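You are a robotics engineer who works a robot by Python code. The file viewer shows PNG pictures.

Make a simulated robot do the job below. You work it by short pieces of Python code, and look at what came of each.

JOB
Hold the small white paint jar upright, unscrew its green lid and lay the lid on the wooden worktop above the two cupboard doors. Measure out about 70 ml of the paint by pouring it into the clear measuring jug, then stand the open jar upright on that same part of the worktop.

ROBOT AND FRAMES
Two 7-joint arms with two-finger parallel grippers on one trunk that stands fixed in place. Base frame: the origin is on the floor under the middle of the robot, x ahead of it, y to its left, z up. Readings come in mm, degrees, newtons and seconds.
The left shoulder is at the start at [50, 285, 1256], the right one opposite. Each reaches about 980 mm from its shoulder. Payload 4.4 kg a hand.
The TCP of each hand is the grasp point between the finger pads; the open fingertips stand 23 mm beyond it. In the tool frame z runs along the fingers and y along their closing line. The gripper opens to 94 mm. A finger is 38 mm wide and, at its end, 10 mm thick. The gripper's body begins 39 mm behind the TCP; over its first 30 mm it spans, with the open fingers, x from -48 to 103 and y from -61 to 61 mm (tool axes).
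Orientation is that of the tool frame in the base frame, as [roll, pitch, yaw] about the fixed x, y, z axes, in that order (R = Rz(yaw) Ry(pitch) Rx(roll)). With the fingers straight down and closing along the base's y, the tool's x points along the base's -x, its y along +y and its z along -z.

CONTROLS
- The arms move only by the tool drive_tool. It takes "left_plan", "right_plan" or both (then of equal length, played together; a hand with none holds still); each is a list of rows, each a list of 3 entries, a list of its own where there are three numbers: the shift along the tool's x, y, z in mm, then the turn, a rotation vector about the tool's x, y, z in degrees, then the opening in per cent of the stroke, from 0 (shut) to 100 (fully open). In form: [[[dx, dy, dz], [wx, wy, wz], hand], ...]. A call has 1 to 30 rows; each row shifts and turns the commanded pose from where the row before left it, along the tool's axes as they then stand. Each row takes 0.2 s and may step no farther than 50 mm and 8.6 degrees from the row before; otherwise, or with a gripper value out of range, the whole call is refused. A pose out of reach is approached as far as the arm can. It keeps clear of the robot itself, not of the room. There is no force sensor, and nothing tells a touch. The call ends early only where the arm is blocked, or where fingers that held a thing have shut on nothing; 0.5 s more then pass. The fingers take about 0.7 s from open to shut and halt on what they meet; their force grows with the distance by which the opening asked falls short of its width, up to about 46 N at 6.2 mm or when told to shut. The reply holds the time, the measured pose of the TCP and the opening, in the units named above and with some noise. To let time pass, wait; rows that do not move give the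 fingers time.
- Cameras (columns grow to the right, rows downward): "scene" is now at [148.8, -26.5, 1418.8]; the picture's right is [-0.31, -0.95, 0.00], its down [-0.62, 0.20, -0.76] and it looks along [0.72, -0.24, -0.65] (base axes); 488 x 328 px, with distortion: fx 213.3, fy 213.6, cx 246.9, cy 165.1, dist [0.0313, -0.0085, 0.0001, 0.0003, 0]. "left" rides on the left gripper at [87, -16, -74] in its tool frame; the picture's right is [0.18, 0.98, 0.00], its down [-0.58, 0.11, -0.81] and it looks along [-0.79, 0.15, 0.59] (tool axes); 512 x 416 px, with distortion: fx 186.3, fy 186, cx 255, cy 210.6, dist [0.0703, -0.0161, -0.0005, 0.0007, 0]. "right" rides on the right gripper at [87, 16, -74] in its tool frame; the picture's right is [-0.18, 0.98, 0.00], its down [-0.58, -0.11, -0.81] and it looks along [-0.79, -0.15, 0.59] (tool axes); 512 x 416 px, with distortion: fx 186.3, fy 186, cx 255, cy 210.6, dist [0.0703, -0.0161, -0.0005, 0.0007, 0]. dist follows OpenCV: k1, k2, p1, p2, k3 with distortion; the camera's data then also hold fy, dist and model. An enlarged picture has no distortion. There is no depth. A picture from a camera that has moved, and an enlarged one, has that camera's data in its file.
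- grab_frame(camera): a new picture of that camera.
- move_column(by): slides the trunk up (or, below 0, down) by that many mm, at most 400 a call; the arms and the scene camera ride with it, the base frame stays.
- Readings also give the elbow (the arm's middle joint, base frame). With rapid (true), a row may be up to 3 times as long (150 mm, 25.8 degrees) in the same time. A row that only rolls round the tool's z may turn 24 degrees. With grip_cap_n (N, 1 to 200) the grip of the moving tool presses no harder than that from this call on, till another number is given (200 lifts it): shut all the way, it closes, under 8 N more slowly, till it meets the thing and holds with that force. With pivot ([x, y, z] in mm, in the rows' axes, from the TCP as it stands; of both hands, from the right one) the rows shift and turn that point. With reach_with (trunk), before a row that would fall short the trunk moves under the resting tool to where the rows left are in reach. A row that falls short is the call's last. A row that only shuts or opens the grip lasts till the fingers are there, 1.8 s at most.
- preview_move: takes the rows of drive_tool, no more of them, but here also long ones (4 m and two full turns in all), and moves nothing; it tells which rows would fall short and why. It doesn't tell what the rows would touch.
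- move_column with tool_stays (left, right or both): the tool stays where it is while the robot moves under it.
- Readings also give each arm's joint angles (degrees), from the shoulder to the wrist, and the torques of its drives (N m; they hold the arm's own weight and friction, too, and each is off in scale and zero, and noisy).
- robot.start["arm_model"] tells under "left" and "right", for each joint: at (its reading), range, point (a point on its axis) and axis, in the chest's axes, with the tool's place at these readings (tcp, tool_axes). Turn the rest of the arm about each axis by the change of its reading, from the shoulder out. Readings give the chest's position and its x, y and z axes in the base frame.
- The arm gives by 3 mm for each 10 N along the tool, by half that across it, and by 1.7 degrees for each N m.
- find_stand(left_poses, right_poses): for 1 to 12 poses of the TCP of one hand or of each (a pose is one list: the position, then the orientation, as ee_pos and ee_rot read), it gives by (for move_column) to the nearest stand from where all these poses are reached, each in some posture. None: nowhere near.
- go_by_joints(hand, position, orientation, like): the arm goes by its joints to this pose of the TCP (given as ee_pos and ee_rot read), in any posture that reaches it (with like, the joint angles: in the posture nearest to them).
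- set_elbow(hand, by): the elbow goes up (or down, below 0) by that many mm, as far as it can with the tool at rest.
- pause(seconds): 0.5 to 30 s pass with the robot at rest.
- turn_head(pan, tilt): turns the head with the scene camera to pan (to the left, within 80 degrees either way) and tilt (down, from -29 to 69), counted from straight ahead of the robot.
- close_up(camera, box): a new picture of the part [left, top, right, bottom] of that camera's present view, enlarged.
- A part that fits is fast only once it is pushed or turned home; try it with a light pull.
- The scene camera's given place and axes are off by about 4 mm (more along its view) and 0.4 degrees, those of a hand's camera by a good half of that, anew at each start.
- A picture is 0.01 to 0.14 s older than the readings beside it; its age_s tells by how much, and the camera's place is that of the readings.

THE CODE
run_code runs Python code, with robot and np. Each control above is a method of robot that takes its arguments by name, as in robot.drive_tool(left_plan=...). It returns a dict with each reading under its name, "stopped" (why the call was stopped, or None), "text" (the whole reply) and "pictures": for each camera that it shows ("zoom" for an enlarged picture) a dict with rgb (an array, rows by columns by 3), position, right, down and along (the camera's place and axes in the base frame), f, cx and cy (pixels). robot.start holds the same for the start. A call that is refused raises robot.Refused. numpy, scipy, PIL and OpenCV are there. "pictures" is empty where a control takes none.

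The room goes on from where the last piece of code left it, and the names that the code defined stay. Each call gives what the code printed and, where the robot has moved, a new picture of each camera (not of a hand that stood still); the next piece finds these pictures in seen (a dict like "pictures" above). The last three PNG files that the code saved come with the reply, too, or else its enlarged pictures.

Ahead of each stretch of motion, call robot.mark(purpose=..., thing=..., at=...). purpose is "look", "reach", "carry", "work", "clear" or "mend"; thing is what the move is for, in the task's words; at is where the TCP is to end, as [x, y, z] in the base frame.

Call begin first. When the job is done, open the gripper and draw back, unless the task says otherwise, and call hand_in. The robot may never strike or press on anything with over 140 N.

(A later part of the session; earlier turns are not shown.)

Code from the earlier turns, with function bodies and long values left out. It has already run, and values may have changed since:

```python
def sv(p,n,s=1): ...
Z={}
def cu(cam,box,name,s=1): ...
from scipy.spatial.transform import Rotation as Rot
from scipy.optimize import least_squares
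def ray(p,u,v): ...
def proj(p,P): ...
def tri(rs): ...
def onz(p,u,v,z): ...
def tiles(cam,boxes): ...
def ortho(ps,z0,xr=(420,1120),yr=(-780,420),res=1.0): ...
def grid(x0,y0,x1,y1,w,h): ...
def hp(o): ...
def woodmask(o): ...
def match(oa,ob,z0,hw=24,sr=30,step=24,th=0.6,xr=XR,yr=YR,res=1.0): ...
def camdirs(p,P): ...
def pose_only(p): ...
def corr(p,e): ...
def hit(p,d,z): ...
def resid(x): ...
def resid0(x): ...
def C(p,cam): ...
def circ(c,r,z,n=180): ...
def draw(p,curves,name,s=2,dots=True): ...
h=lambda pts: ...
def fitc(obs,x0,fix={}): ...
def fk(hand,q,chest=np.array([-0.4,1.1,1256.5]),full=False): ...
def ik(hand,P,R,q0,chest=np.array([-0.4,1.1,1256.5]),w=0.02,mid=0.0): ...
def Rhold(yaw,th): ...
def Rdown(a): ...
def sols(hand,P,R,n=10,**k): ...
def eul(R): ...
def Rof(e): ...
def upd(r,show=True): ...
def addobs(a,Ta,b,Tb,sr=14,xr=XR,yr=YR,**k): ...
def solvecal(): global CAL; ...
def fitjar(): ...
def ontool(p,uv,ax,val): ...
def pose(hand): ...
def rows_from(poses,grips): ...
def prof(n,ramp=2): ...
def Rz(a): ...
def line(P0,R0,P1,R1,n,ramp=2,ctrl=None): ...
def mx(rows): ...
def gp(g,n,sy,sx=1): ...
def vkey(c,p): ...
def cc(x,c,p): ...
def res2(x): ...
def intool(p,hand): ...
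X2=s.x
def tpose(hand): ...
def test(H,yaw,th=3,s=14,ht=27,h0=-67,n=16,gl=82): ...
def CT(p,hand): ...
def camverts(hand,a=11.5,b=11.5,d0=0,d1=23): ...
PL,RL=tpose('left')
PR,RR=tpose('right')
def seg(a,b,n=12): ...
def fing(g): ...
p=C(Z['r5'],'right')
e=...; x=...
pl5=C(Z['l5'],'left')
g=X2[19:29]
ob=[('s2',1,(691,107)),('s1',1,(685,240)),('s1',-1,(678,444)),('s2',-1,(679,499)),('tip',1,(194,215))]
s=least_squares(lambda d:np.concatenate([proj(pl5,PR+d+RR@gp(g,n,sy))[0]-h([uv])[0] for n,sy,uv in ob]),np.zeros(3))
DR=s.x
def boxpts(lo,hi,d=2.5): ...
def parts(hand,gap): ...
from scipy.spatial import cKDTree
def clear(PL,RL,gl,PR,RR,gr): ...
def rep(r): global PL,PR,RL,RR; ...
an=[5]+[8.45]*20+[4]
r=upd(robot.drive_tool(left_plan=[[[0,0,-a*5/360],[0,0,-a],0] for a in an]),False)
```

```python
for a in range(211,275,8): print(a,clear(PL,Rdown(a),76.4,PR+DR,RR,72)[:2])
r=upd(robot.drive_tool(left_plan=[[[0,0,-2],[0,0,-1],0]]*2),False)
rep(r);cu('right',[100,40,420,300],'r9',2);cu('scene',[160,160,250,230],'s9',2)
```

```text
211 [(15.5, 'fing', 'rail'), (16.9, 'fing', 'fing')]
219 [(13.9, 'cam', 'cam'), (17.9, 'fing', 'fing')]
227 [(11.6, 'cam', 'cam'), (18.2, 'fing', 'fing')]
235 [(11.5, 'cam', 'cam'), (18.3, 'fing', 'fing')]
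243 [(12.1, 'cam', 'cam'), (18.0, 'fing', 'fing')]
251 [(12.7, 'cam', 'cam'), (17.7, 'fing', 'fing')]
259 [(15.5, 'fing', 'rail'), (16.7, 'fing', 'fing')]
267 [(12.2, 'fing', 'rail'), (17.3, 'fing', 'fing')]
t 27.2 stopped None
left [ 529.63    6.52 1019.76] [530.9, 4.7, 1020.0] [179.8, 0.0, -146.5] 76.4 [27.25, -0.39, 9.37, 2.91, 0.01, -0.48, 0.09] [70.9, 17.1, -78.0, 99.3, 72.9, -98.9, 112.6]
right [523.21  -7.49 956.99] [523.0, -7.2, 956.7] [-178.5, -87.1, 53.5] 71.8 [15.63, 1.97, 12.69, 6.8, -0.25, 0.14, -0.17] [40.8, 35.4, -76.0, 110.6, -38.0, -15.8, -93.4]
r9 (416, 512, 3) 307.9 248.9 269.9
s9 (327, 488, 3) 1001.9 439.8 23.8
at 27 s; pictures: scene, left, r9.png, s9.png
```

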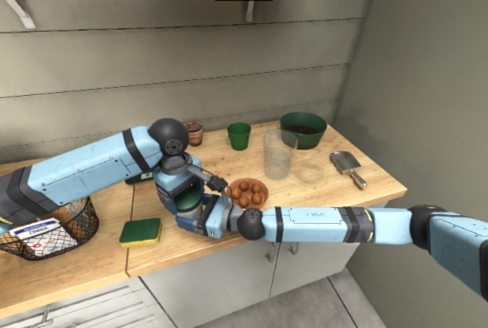

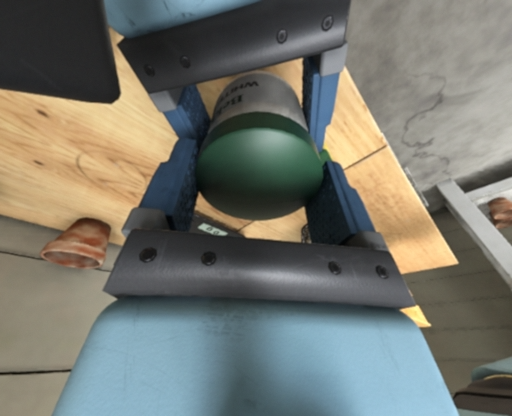

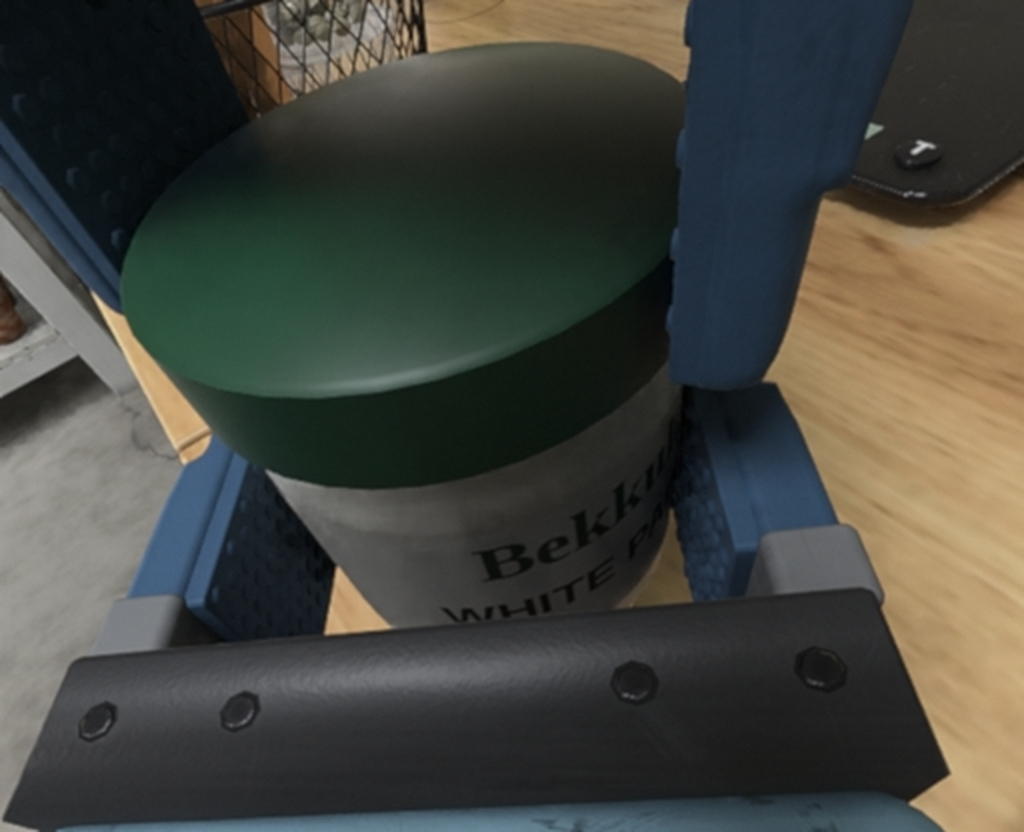

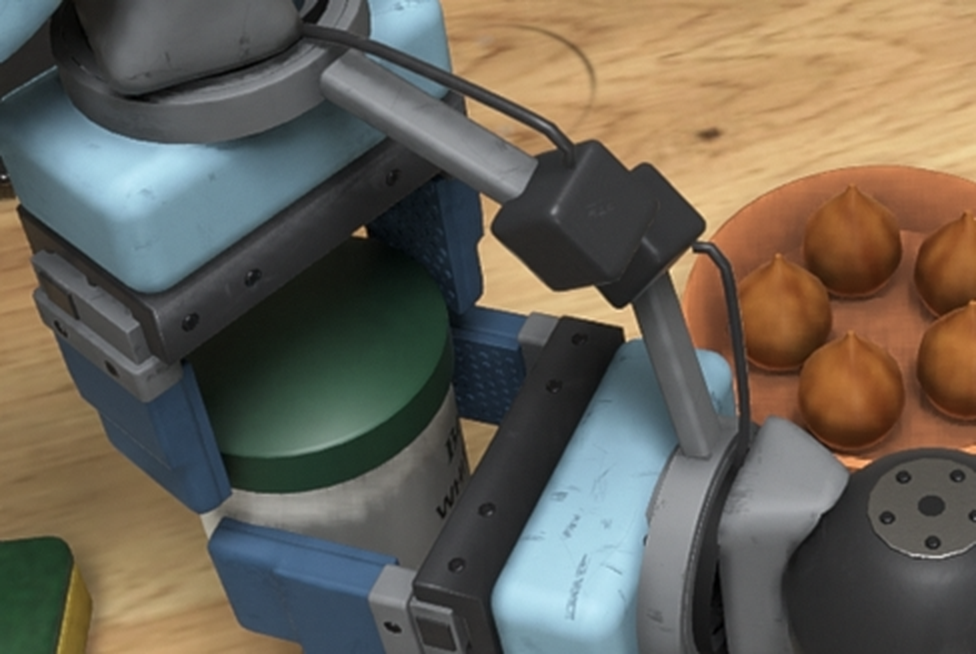

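```python
from scipy.interpolate import CubicSpline,PchipInterpolator
def bez(pts,s):
    from math import comb
    m=len(pts)-1; return sum(comb(m,i)*s**i*(1-s)**(m-i)*np.array(pts[i],float) for i in range(m+1))
PL=np.array([530.7,5.0,1019.9]);LID=np.array([682,35,896.4])
n=16;ss=prof(n,3);sr=prof(n,1)
cp=[PL,PL+[0,0,55],PL+[50,8,50],[LID[0]+5,LID[1],1050],[LID[0],LID[1],965],LID]
lp=[(bez(cp,ss[i]),Rz(-110*sr[i])@Rdown(213.5)) for i in range(n+1)]
jarpts=np.vstack([circ([531,4],37,z,80) for z in np.arange(932,1000,3)]);JT=cKDTree(jarpts)
lidp=np.vstack([circ([0,0],39,z,80) for z in(12,19,26.3)])
for P,R in lp:
    allp=np.vstack(list(parts('left',76.4).values())+[lidp])
    print(P.round(0),round(JT.query(P+allp@R.T)[0].min(),1),clear(P,R,76.4,PR,RR,72)[0])
lr=rows_from(lp,0);print(mx(lr));print(robot.preview_move(left_plan=lr)['text'])
```

```text
[ 531.    5. 1020.] 1.3 (19.0, 'fing', 'rail')
[ 531.    5. 1025.] 1.4 (21.2, 'fing', 'rail')
[ 532.    5. 1034.] 9.6 (27.6, 'fing', 'rail')
[ 537.    6. 1044.] 20.0 (31.6, 'fing', 'cam')
[ 549.    8. 1053.] 28.9 (36.8, 'fing', 'cam')
[ 564.   11. 1057.] 32.8 (46.5, 'fing', 'cam')
[ 583.   15. 1056.] 31.9 (57.2, 'fing', 'fing')
[ 603.   18. 1051.] 26.5 (52.7, 'fing', 'fing')
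[ 624.   22. 1041.] 24.9 (45.3, 'fing', 'fing')
[ 642.   26. 1027.] 35.4 (40.6, 'fing', 'fing')
[ 658.   30. 1009.] 44.9 (43.5, 'fing', 'fing')
[670.  32. 988.] 52.5 (51.5, 'fing', 'fing')
[677.  34. 963.] 55.9 (58.8, 'fing', 'fing')
[681.  35. 937.] 59.0 (62.4, 'fing', 'fing')
[682.  35. 917.] 60.6 (64.3, 'fing', 'fing')
[682.  35. 903.] 62.7 (63.9, 'fing', 'fing')
[682.  35. 896.] 63.4 (63.0, 'fing', 'fing')
(np.float64(26.72699695064898), np.float64(7.3333), 16)
every row is in reach
at 27 s; pictures: scene
```

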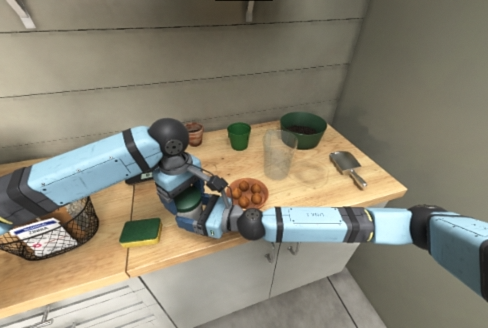

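```python
robot.mark(purpose='carry',thing='green lid',at=[float(v) for v in LID])
r=upd(robot.drive_tool(left_plan=lr),False);rep(r)
cu('right',[130,60,350,240],'r10',2);cu('scene',[160,178,215,225],'s10',2);cu('left',[100,30,420,290],'l10',2)
```

```text
t 30.9 stopped None
left [681.3   34.08 894.37] [681.0, 33.1, 894.3] [-179.9, -0.2, 103.8] 76.4 [31.4, -1.47, 8.65, 1.89, -0.07, -0.48, 0.17] [71.6, 11.3, -88.4, 66.2, 74.1, -81.1, -20.3]
right [523.21  -7.49 956.99] [523.0, -7.2, 956.7] [-178.5, -87.1, 53.5] 71.8 [15.49, 1.65, 13.01, 6.72, -0.27, 0.04, -0.11] [40.9, 35.4, -76.0, 110.6, -38.0, -15.8, -93.4]
r10 (416, 512, 3) 443.6 289.8 345.9
s10 (327, 488, 3) 1492.6 658.0 -89.8
l10 (416, 512, 3) 308.9 248.8 285.6
at 31 s; pictures: scene, left, r10.png, s10.png, l10.png
```

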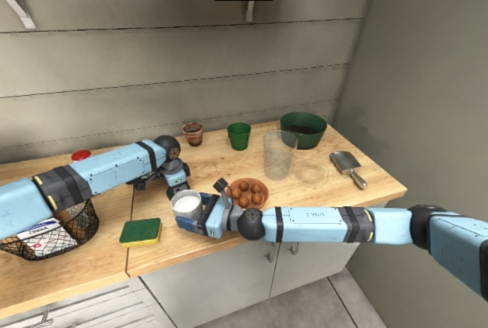

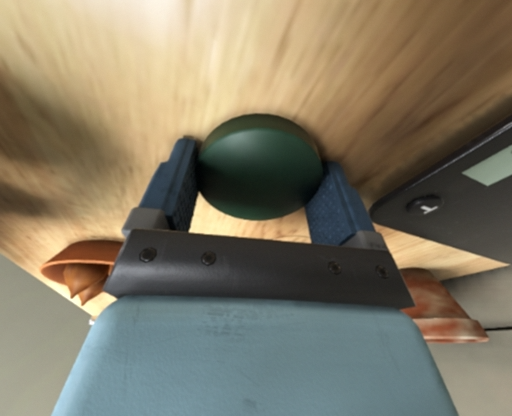

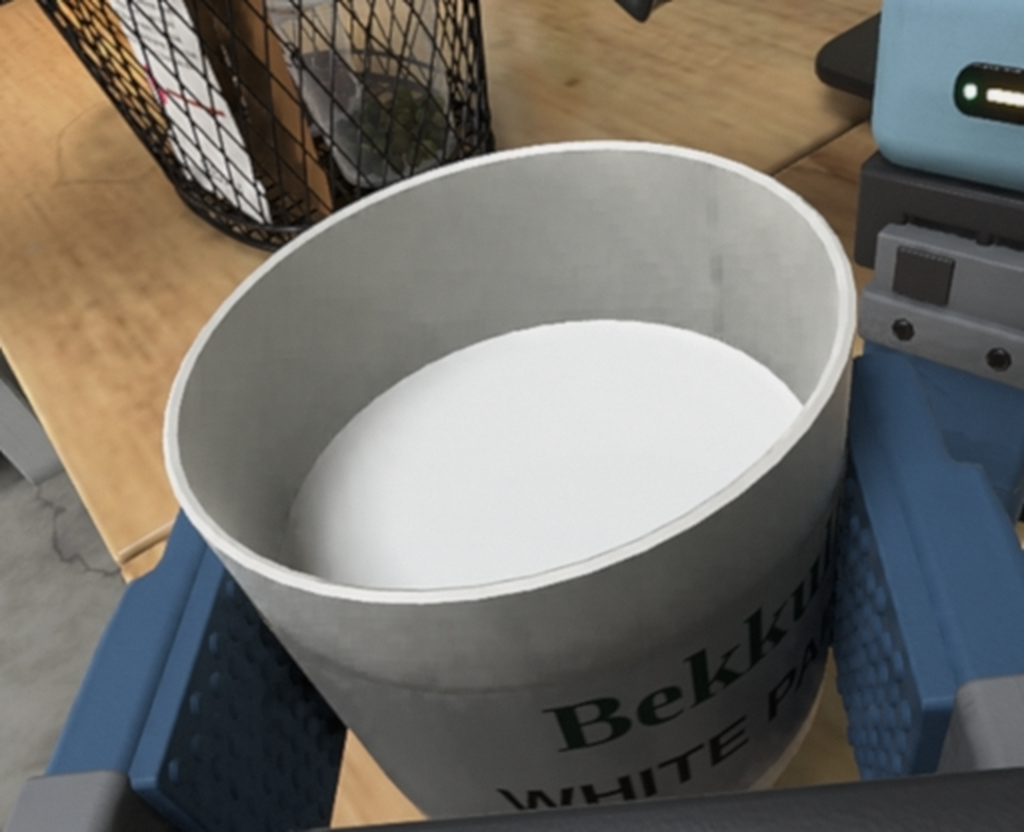

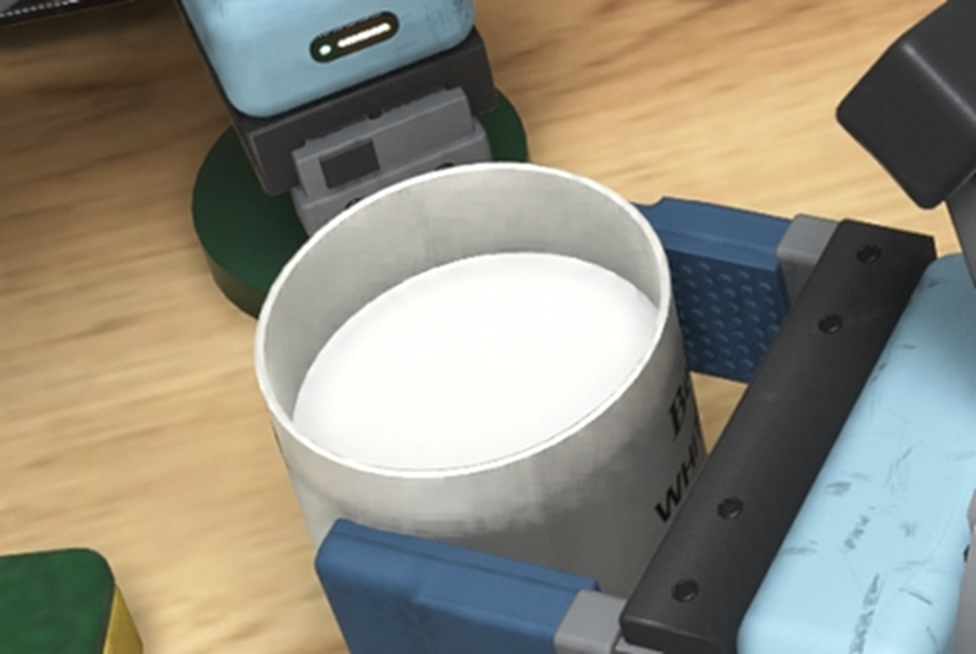

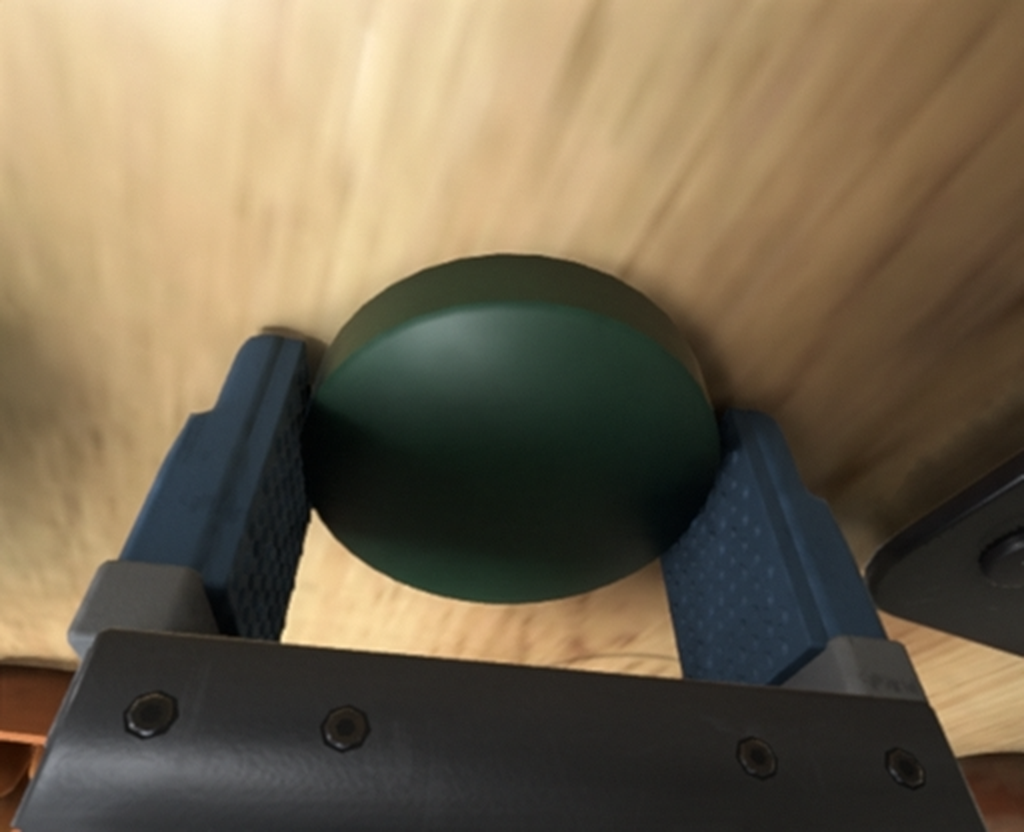

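```python
from scipy.ndimage import map_coordinates,gaussian_filter1d
def edgepts(p,P3,inward,sign,win=4,ch=None):
    g=p['rgb'].astype(float).mean(2) if ch is None else ch(p['rgb'].astype(float))
    uv=proj(p,P3);tg=np.gradient(uv,axis=0);nn=np.c_[-tg[:,1],tg[:,0]];nn/=np.linalg.norm(nn,axis=1)[:,None]
    c=proj(p,inward)[0];out=[]
    for a,n_ in zip(uv,nn):
        if n_@(c-a)<0:n_=-n_
        ts=np.arange(-win,win+.01,.1);xy=a+ts[:,None]*n_
        v=gaussian_filter1d(map_coordinates(g,[xy[:,1],xy[:,0]],order=1,mode='nearest'),6,order=1,mode='nearest')*sign
        i=v.argmax()
        if 3<i<len(ts)-4: out.append(tuple(xy[i]))
    return out
def arc(c,r,z,a0,a1,n=50):
    t=np.radians(np.linspace(a0,a1,n));return np.c_[c[0]+r*np.cos(t),c[1]+r*np.sin(t),np.full(n,z)]
pr=C(Z['r10'],'right');ps=C(Z['s10'],'scene')
xo,e=fitc([(pr,h([(164,440),(610,141),(857,300),(400,603),(300,235),(700,520),(790,188),(230,556)]))],np.array([531,4,998,36.8]),{3:36.8})
xo,e=fitc([(pr,edgepts(pr,arc(xo,xo[3],xo[2],0,355),xo[:3],1,3))],xo,{3:36.8});print('outer',xo,e)
xi,e=fitc([(pr,edgepts(pr,arc(xo,35.5,xo[2],-50,160),xo[:3],-1,3))],xo,{0:xo[0],1:xo[1],2:xo[2]});print('inner',xi,e)
xl,e=fitc([(pr,h([(610,320),(450,355),(350,425),(750,358),(795,397)]))],xi-[0,0,25,0],{0:xo[0],1:xo[1],3:xi[3]});print('lvl',xl,e)
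E=edgepts(pr,arc(xo,xi[3],xl[2],-10,125),xl[:3],1,5)
xl,e=fitc([(pr,E)],xl,{0:xo[0],1:xo[1],3:xi[3]});print('lvl',xl,e);print(fitc([(pr,E)],xl,{0:xo[0],1:xo[1]}))
so,e=fitc([(ps,h([(255,350),(520,162),(671,285),(420,477),(350,207),(580,427)]))],xo,{3:36.8});so,e=fitc([(ps,edgepts(ps,arc(so,so[3],so[2],0,355),so[:3],1,2))],so,{3:36.8});print('scene outer',so,e)
print(fitc([(ps,edgepts(ps,arc(so,xi[3],so[2]-xo[2]+xl[2],-60,60),so[:3]-[0,0,25],1,5))],xl,{0:so[0],1:so[1],3:xi[3]}))
RIMT=RR.T@(xo[:3]-PR);AXT=RR.T@np.array([0,0,1.]);print('rim in tool',RIMT,AXT*100,Rhold(55,0).T@(xo[:3]-PR))
js=C(Z['z2'],'scene');jr=cc(X2,'right',Z['r_jug']);jl=cc(X2,'left',Z['l_jug'])
JR,e=fitc([(js,[(297,110),(220,62),(270,75),(153,97)]),(jr,h([(293,545),(744,560),(500,729),(350,665),(700,672),(690,445)])),(jl,h([(475,580),(390,680),(150,605),(420,440),(40,530)]))],[680,-325,1030,55]);print('jugrim',JR,e)
JB,e=fitc([(js,[(210,267),(170,252),(245,258)]),(jr,h([(530,88),(420,122),(640,130),(500,386)])),(jl,h([(700,350),(600,160),(480,55),(440,375),(285,110)]))],[680,-325,882,45]);print('jugbot',JB,e)
def oncone(p,u,v,far=True):
    o,d=ray(p,u,v);ts=np.arange(50,1200,.05);Q=o+ts[:,None]*d
    f=np.linalg.norm(Q[:,:2]-JR[:2],axis=1)-(JB[3]+(JR[3]-JB[3])*(Q[:,2]-JB[2])/(JR[2]-JB[2]));i=np.where(f<0)[0];return Q[i[-1] if far else i[0]]
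for ml,uv in[(125,(233,167)),(250,(194,195)),(375,(143,192)),(500,(104,220)),(625,(52,216)),(750,(15,250))]: print(ml,oncone(jl,*h([uv])[0]))
draw(pr,[circ(xo,xo[3],xo[2],60),circ(xo,xi[3],xl[2],60)],'a.png')
```

```text
outer [531.54   4.26 992.58  36.8 ] 0.1692819382578413
inner [531.54   4.26 992.58  34.91] 0.11130392655031594
lvl [531.54   4.26 968.35  34.91] 0.25938917020525293
lvl [531.54   4.26 968.59  34.91] 0.07237799320483457
(array([531.54,   4.26, 968.46,  35.08]), np.float64(0.0651626261628775))
scene outer [529.59   4.97 993.86  36.8 ] 0.09192052355051007
(array([529.59,   4.97, 970.18,  34.91]), np.float64(0.09717841695270164))
rim in tool [36.27  0.04 12.58] [99.87 -0.13 -5.06] [35.59  0.09 14.4 ]
jugrim [ 682.49 -324.97 1014.37   59.24] 0.6453796730370644
jugbot [ 681.73 -324.46  871.99   50.  ] 0.9687478210626809
125 [ 666.75 -373.78  891.98]
250 [ 670.   -375.77  907.98]
375 [ 666.34 -375.81  923.72]
500 [ 669.45 -377.69  938.47]
625 [ 665.72 -377.59  952.86]
750 [ 669.89 -379.65  966.71]
at 31 s; pictures: a.png
```

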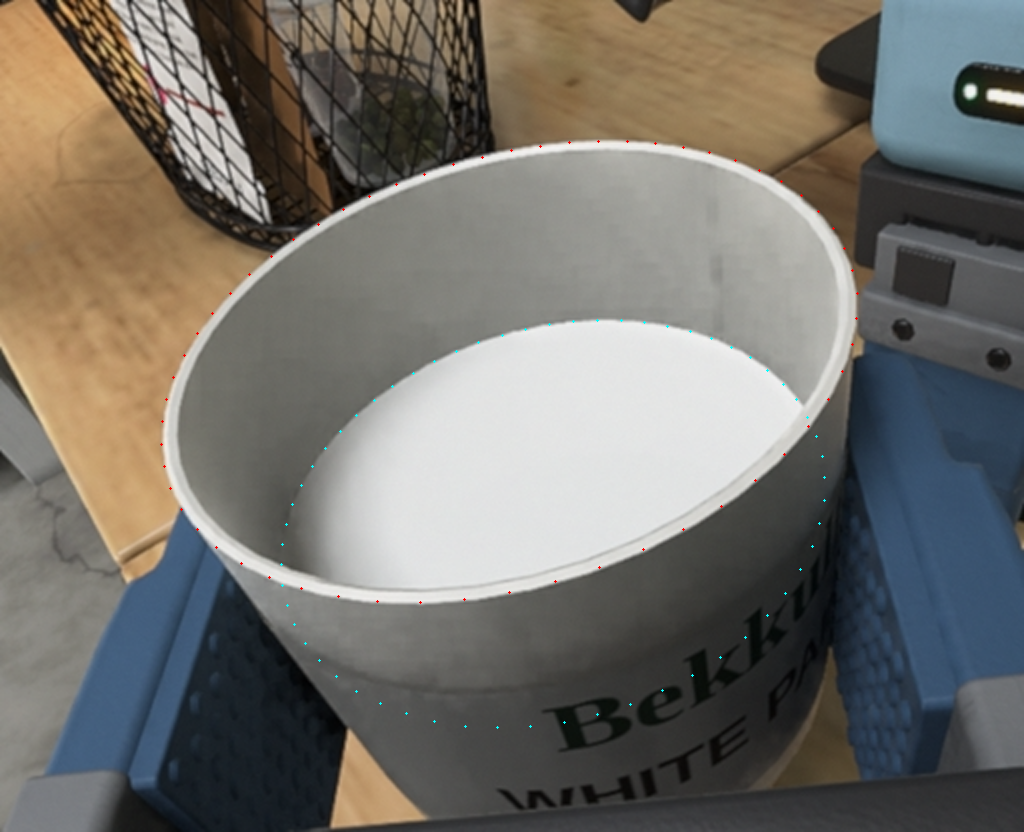

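```python
PLv=np.array([690,25,1005.]);RLv=Rhold(88,135)
lp=line(PL+[0,0,1.5],RL,PLv,RLv,10,2,ctrl=[PL+[0,0,70]])
w=Rot.from_matrix(RL.T@RLv).as_rotvec(); sr=np.r_[0,0,prof(8,2)]
lp=[(P,RL@Rot.from_rotvec(w*s).as_matrix()) for (P,_),s in zip(lp,sr)]
lr=[[[0,0,0],[0,0,0],100]]+rows_from(lp,100);print(mx(lr))
allp=np.vstack(list(parts('left',94).values()))
print([round((P+allp@R.T)[:,2].min()) for P,R in lp],[clear(P,R,94,PR,RR,72)[0][0] for P,R in lp[::3]])
t=robot.preview_move(left_plan=lr)['text'];print(t)
if t.startswith('every') and mx(lr)[1]<8.6:
    robot.mark(purpose='clear',thing='green lid',at=[float(v) for v in PLv])
    r=upd(robot.drive_tool(left_plan=lr),False);rep(r)
    pf=robot.grab_frame(camera='left')['pictures']['left'];uv=proj(C(pf,'left'),[682,-325,935])[0];print(uv)
    LB=[int(uv[0]-48),int(uv[1]-39),int(uv[0]+48),int(uv[1]+39)]
    cu('left',LB,'l11',2);cu('scene',[235,128,320,185],'s11',2)
```

```text
(np.float64(15.82982204574644), np.float64(7.955327878849495), 11)
[873, 878, 889, 904, 917, 929, 940, 952, 964, 971, 975] [53.5, 52.9, 55.4, 61.5]
every row is in reach
t 33.7 stopped None
left [ 691.58   26.93 1002.81] [691.0, 27.2, 1005.4] [179.5, 45.0, 87.1] 93.8 [31.34, -0.63, 7.9, 4.74, 0.31, 0.12, 0.23] [64.1, 21.4, -66.7, 74.8, 97.1, -64.5, -51.9]
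right [523.1   -7.35 956.99] [523.0, -7.1, 956.7] [-178.6, -87.1, 53.7] 71.8 [15.59, 1.32, 13.12, 7.12, -0.22, 0.0, -0.14] [40.8, 35.4, -76.0, 110.6, -38.0, -15.8, -93.4]
[243.72 157.09]
l11 (416, 512, 3) 999.0 319.5 491.3
s11 (327, 488, 3) 1227.5 68.7 212.8
at 34 s; pictures: scene, left, l11.png, s11.png
```

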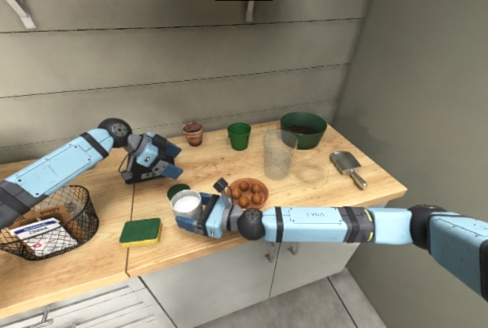

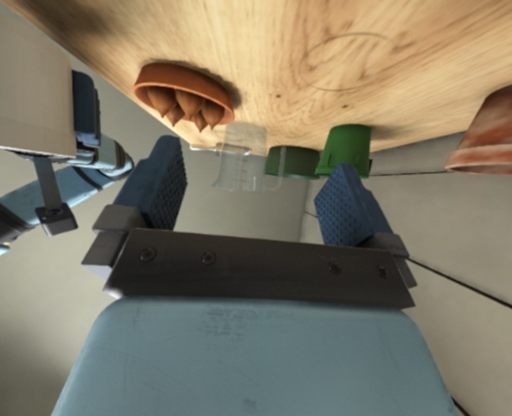

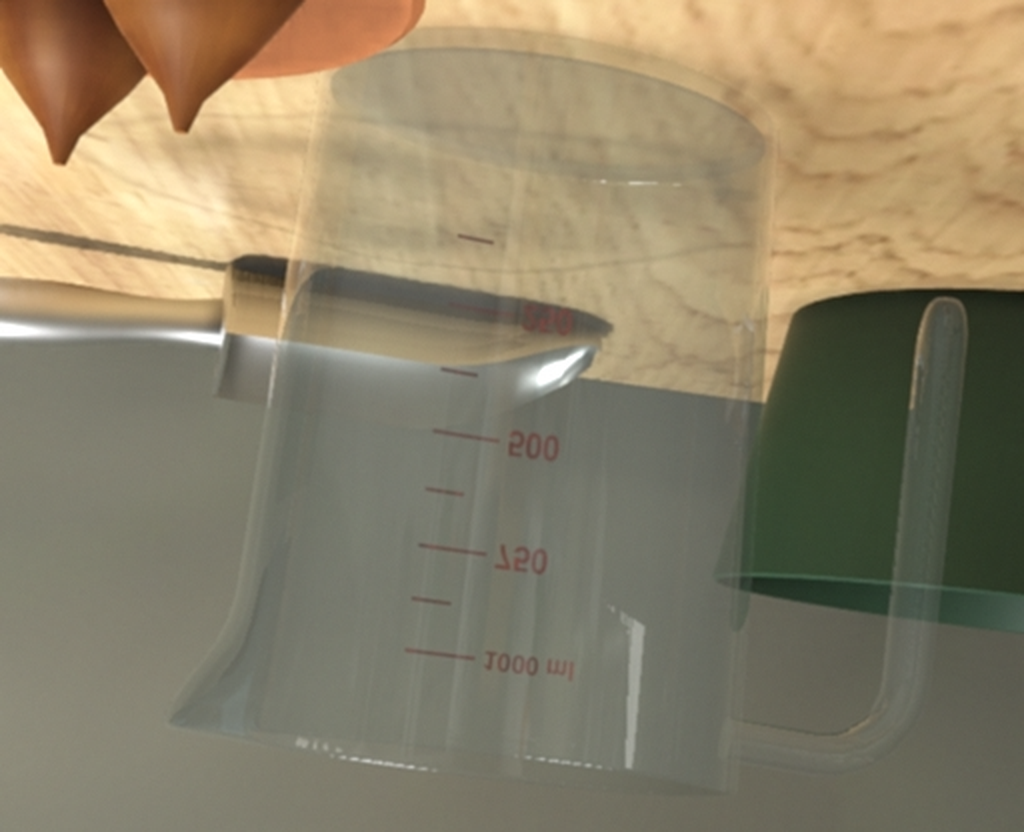

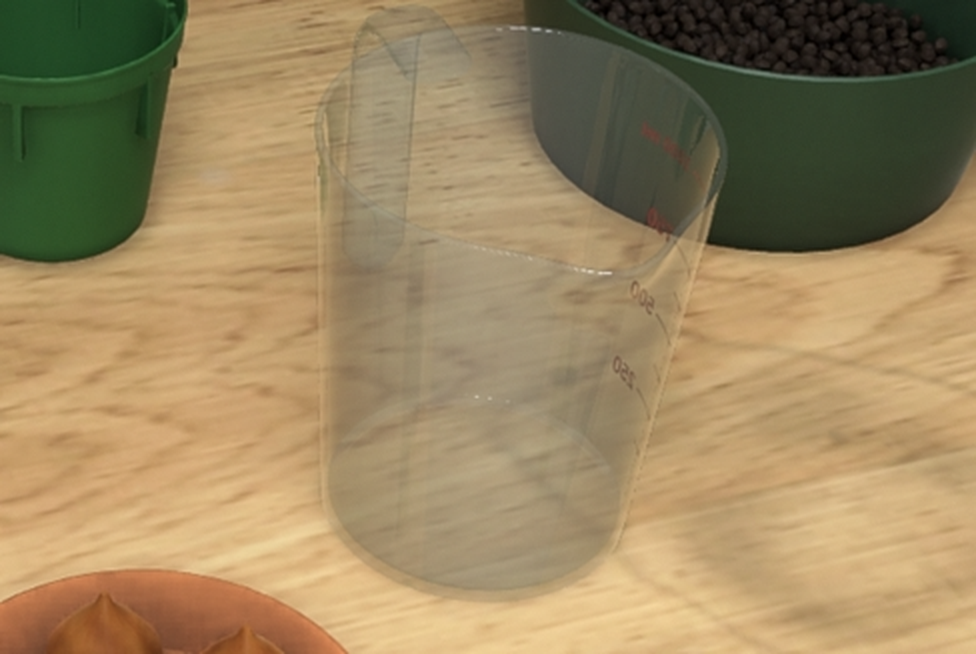

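```python
pl=C(Z['l11'],'left')
MK=[(125,(475,238.5)),(375,(459,372)),(500,(465,436)),(625,(445,491.5)),(750,(452,550)),(875,(431,601)),(1000,(440,654))]
zz=[oncone(pl,*h([uv])[0]) for m,uv in MK];print(np.array(zz));co=np.polyfit([m for m,_ in MK],[z[2] for z in zz],2);print(np.polyval(co,[0,70,125]))
print('floor far',oncone(pl,*h([(610,182)])[0]),'floor near',oncone(pl,*h([(540,50)])[0],False),'bottom near',oncone(pl,*h([(540,30)])[0],False),'rim',oncone(pl,*h([(560,762)])[0]),oncone(pl,*h([(400,765)])[0],False))
print('spout',tri([ray(pl,*h([(168,722)])[0]),ray(C(Z['s11'],'scene'),*h([(615,274)])[0])]))
def vol(phi,R=35.0,Hh=60.5):
    x=np.linspace(-R,R,2001);d=np.clip(Hh-(R-x)*np.tan(np.radians(phi)),0,None);return np.sum(d*2*np.sqrt(R*R-x*x))*(x[1]-x[0])/1000
V0=np.pi*35**2*(60.5-24)/1000
print(V0,[(a,round(V0-vol(a),1)) for a in range(34,62,2)])
PY=15;ph=Rhold(PY,0)[:,2]
TH0=2.9
LIPT=RIMT+Rhold(0,TH0).T@np.array([36.5,0,0]);print(LIPT)
Rj=Rhold(0,TH0).T
jarT=RIMT+np.vstack([circ([0,0],37,z,60) for z in np.linspace(-63,0,15)]+[circ([0,0],r_,-63,40) for r_ in(10,20,30)])@Rj.T
jugp=np.vstack([circ(JR,59.5,1015,120),circ(JR,56,970,60),np.linspace([608,-345,1015],[635,-290,1015],20),np.linspace([608,-345,1015],[655,-378,1015],20),np.linspace([740,-308,1015],[785,-295,1015],20)]);JGT=cKDTree(jugp)
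handT=np.vstack(list(parts('right',72).values()))
def pourpose(phi,lip):
    R=Rhold(PY,TH0+phi);return np.array(lip)-R@LIPT,R
LIP=np.r_[JR[:2]-4*ph[:2],1076]
for phi in(20,30,40,50,60):
    P,R=pourpose(phi,LIP);print(phi,P,(P+jarT@R.T)[:,2].min().round(1),JGT.query(P+jarT@R.T)[0].min().round(1),JGT.query(P+handT@R.T)[0].min().round(1))
```

```text
[[ 666.79 -373.62  889.6 ]
 [ 666.42 -375.67  921.18]
 [ 669.59 -377.55  936.06]
 [ 666.16 -377.54  950.16]
 [ 669.47 -379.39  964.1 ]
 [ 665.63 -379.23  977.38]
 [ 669.32 -381.09  990.25]]
[873.16 882.47 889.66]
floor far [ 697.85 -372.54  872.02] floor near [ 677.7  -275.16  872.73] bottom near [ 677.26 -275.46  868.99] rim [ 703.01 -380.45 1013.72] [ 665.96 -268.16 1013.84]
spout (array([ 611.86, -321.57, 1013.51]), [0.2, 0.2])
140.46846152363364 [(34, np.float64(-1.5)), (36, np.float64(5.5)), (38, np.float64(12.9)), (40, np.float64(20.7)), (42, np.float64(28.9)), (44, np.float64(37.1)), (46, np.float64(45.1)), (48, np.float64(52.8)), (50, np.float64(60.1)), (52, np.float64(67.0)), (54, np.float64(73.6)), (56, np.float64(79.8)), (58, np.float64(85.7)), (60, np.float64(91.2))]
[38.12  0.04 49.03]
20 [ 620.66 -341.49 1059.97] 1016.6 9.3 18.7
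30 [ 618.86 -341.98 1070.63] 1021.2 13.5 28.3
40 [ 618.86 -341.98 1081.46] 1027.4 17.6 38.7
50 [ 620.69 -341.49 1092.12] 1035.1 21.5 49.4
60 [ 624.27 -340.53 1102.29] 1044.1 29.1 60.2
at 34 s; pictures: none, as the robot has not moved
```

```python
PY=8;ph=Rhold(PY,0)[:,2]
jugp=np.vstack([circ(JR,59.5,1015,120),circ(JR,56,970,60),np.linspace([610,-322,1015],[648,-276,1015],20),np.linspace([610,-322,1015],[645,-371,1015],20),np.linspace([740,-328,1015],[785,-330,1015],20)]);JGT=cKDTree(jugp)
def lipat(phi): return np.r_[JR[:2]-4*ph[:2],np.interp(phi,[25,36,50],[1077,1069,1063])]
P1,R1=pourpose(25,lipat(25))
n=16;ss=prof(n,4)
rp=[(bez([PR,PR+[15,-25,75],P1+[-20,150,8],P1],s),Rhold(55+(PY-55)*s,TH0+25*(np.clip((s-.45)/.55,0,1))**1.6)) for s in ss];rp[0]=(PR,RR)
for P,R in rp: print(P.round(0),(P+jarT@R.T)[:,2].min().round(1),JGT.query(P+jarT@R.T)[0].min().round(1),JGT.query(P+handT@R.T)[0].min().round(1),(P+handT@R.T)[:,2].min().round(0))
rr=rows_from(rp,0);print(mx(rr))
ext=rows_from([pourpose(a,lipat(a)) for a in(25,35,45,55,65)],0)
t=robot.preview_move(right_plan=rr+ext)['text'];print(t)
if t.startswith('every') and min(JGT.query(P+np.vstack([jarT,handT])@R.T)[0].min() for P,R in rp)>7:
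    robot.mark(purpose='carry',thing='open paint jar, to the measuring jug',at=[float(v) for v in P1])
    r=upd(robot.drive_tool(right_plan=rr),False);rep(r);print(P1,np.degrees(np.arccos((RR@AXT)[2])))
    cu('left',[170,115,320,237],'l12',2);cu('right',[100,0,420,260],'r12',2)
```

```text
[523.  -7. 957.] 929.5 266.8 219.6 911.0
[524.  -9. 961.] 933.3 264.8 218.8 915.0
[526. -12. 968.] 940.6 260.3 216.5 922.0
[529. -19. 978.] 951.1 252.3 212.2 933.0
[534. -30. 992.] 964.3 239.2 204.6 946.0
[ 541.  -48. 1007.] 979.4 218.8 189.6 961.0
[ 550.  -70. 1020.] 993.0 194.4 170.2 975.0
[ 559.  -95. 1032.] 1005.0 166.4 147.3 987.0
[ 569. -124. 1043.] 1014.9 135.5 121.2 998.0
[ 578. -155. 1051.] 1021.6 102.8 91.8 1008.0
[ 588. -188. 1058.] 1025.8 69.3 61.6 1018.0
[ 597. -223. 1063.] 1027.6 37.1 34.1 1026.0
[ 605. -259. 1066.] 1027.1 14.9 26.3 1034.0
[ 611. -289. 1067.] 1025.1 10.3 28.1 1039.0
[ 615. -312. 1067.] 1022.8 10.4 25.4 1040.0
[ 617. -326. 1067.] 1020.8 11.5 24.3 1039.0
[ 618. -334. 1066.] 1019.7 12.0 24.3 1039.0
(np.float64(37.305722845161434), np.float64(6.004366204688052), 16)
every row is in reach
t 37.5 stopped None
left [ 691.48   26.53 1002.91] [690.9, 26.7, 1005.3] [179.5, 45.0, 87.1] 93.8 [30.44, -0.07, 8.22, 5.2, 0.25, -0.05, -0.03] [64.1, 21.4, -66.7, 74.8, 97.0, -64.5, -51.8]
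right [ 618.38 -336.37 1066.77] [615.7, -335.2, 1066.4] [179.9, -62.2, 7.8] 71.8 [15.86, 6.1, 15.65, 2.44, -0.58, 0.63, -0.08] [62.6, 66.1, -75.6, 120.2, 19.1, -49.3, -110.7]
[ 617.95 -334.   1066.26] 24.90125188914664
l12 (416, 512, 3) 643.2 289.5 324.7
r12 (416, 512, 3) 310.9 248.8 332.7
at 39 s; pictures: scene, right, l12.png, r12.png
```

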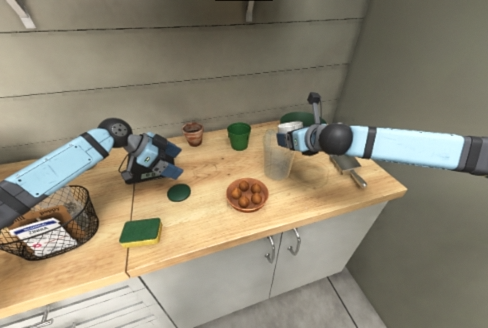

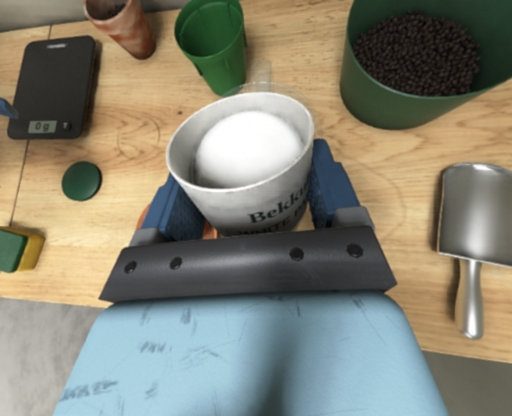

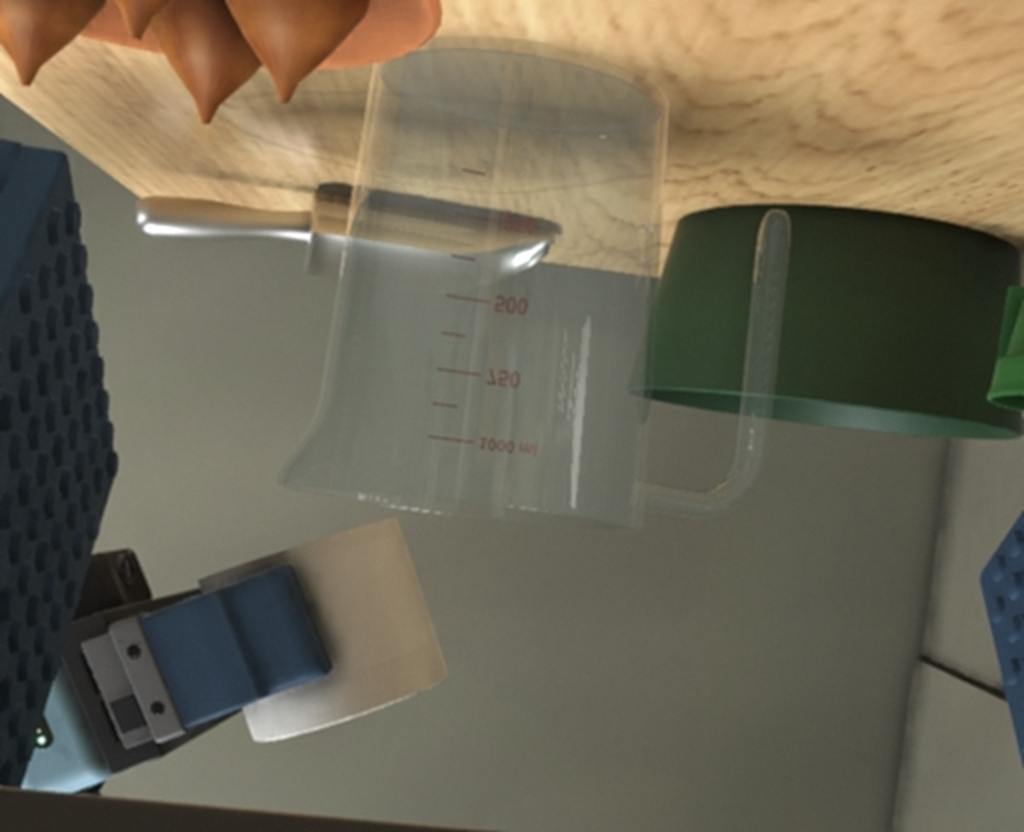

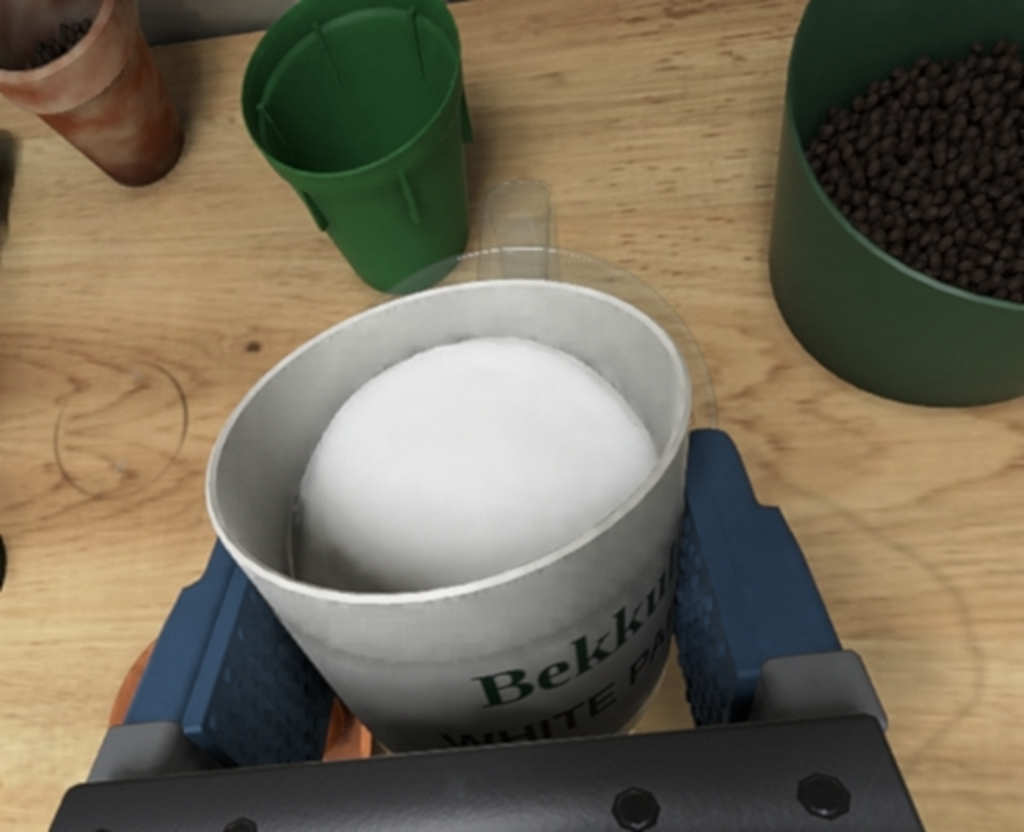

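```python
PHI=25.
def tilt(angs):
    global PHI
    rr=rows_from([pourpose(a,lipat(a)) for a in [PHI]+list(angs)],0); PHI=angs[-1]
    r=upd(robot.drive_tool(right_plan=rr),False);return r
def look(tag):
    cu('left',[170,115,320,237],'l'+tag,2);cu('right',[100,0,420,260],'r'+tag,2);cu('scene',[235,128,320,185],'s'+tag,2)
robot.mark(purpose='work',thing='paint, pour about 70 ml into the measuring jug',at=[float(v) for v in pourpose(53,lipat(53))[0]])
r=tilt([26.5,29,31.5,33.5,35,36.3,37.6,38.9,40.2,41.5,42.8,44,45.2,46]);look('13');rep(r);print(np.degrees(np.arccos((RR@AXT)[2])),PR+RR@LIPT)
```

```text
l13 (416, 512, 3) 643.2 289.5 324.7
r13 (416, 512, 3) 310.9 248.8 332.7
s13 (327, 488, 3) 1227.5 68.7 212.8
t 42.6 stopped None
left [ 691.38   26.53 1002.91] [690.9, 26.7, 1005.4] [179.5, 45.0, 87.1] 93.8 [30.61, 0.43, 8.34, 5.59, 0.42, 0.02, 0.08] [64.1, 21.4, -66.7, 74.8, 97.0, -64.6, -51.8]
right [ 615.61 -335.96 1076.44] [615.6, -334.2, 1077.7] [179.8, -41.2, 8.2] 71.8 [16.14, 3.07, 15.94, 1.01, -0.43, 0.76, -0.14] [73.5, 63.6, -78.8, 116.2, 50.5, -61.7, -128.1]
45.901336764562124 [ 676.   -327.47 1064.65]
at 45 s; pictures: scene, right, l13.png, r13.png, s13.png
```

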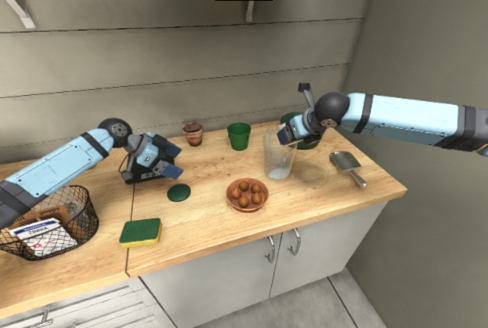

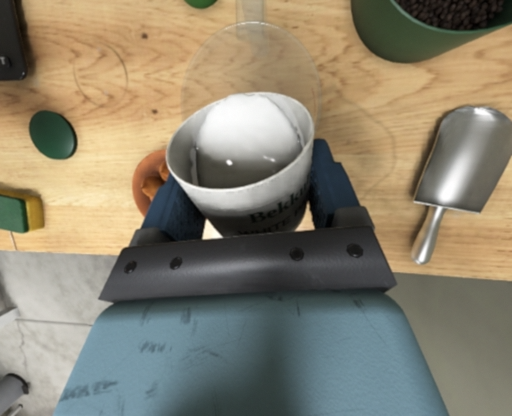

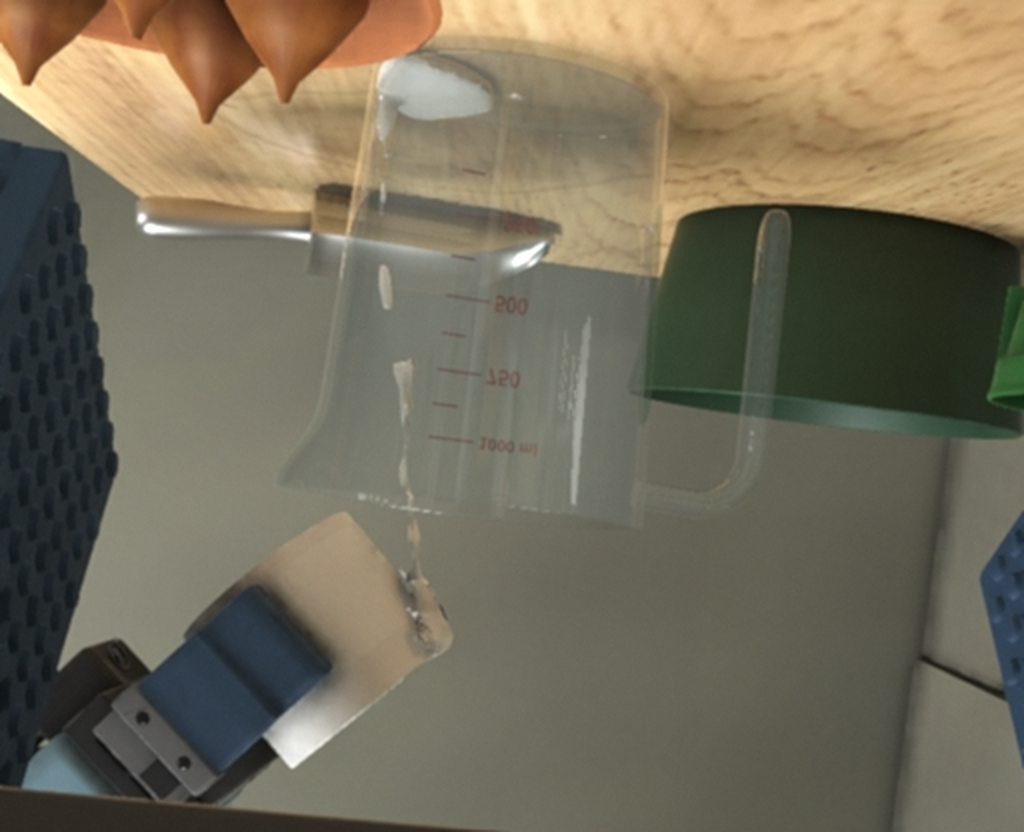

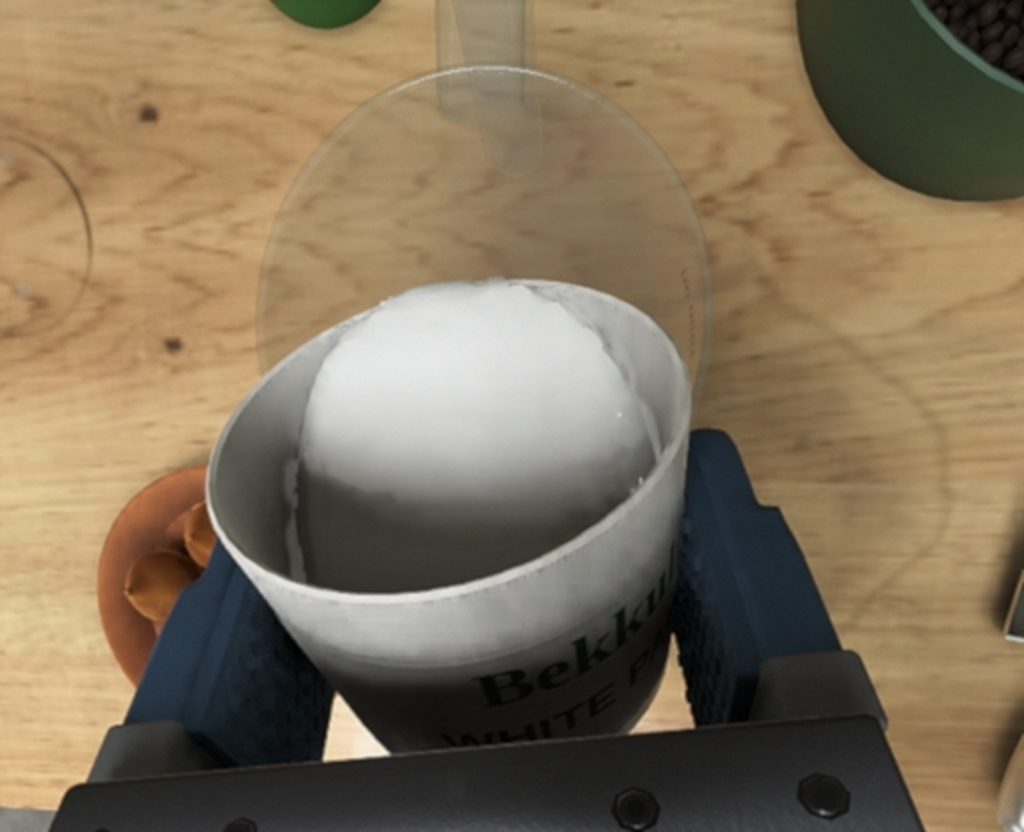

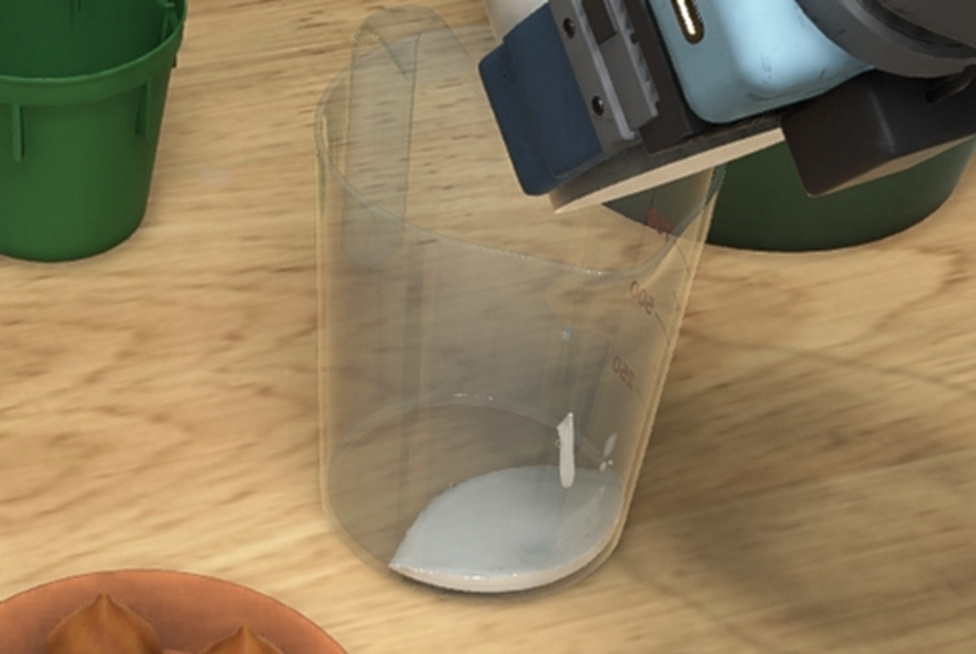

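```python
def lipat(phi): return np.r_[JR[:2]+np.interp(phi,[46,47],[-4,10])*ph[:2],np.interp(phi,[25,36,50],[1077,1069,1063])]
r=tilt([46.1,46.3,46.5,46.7,46.9,47]);r=upd(robot.pause(seconds=2),False);look('14');print(r['t'])
```

```text
l14 (416, 512, 3) 643.2 289.5 324.7
r14 (416, 512, 3) 310.9 248.8 332.7
s14 (327, 488, 3) 1227.5 68.7 212.8
51.9
at 54 s; pictures: scene, right, l14.png, r14.png, s14.png
```

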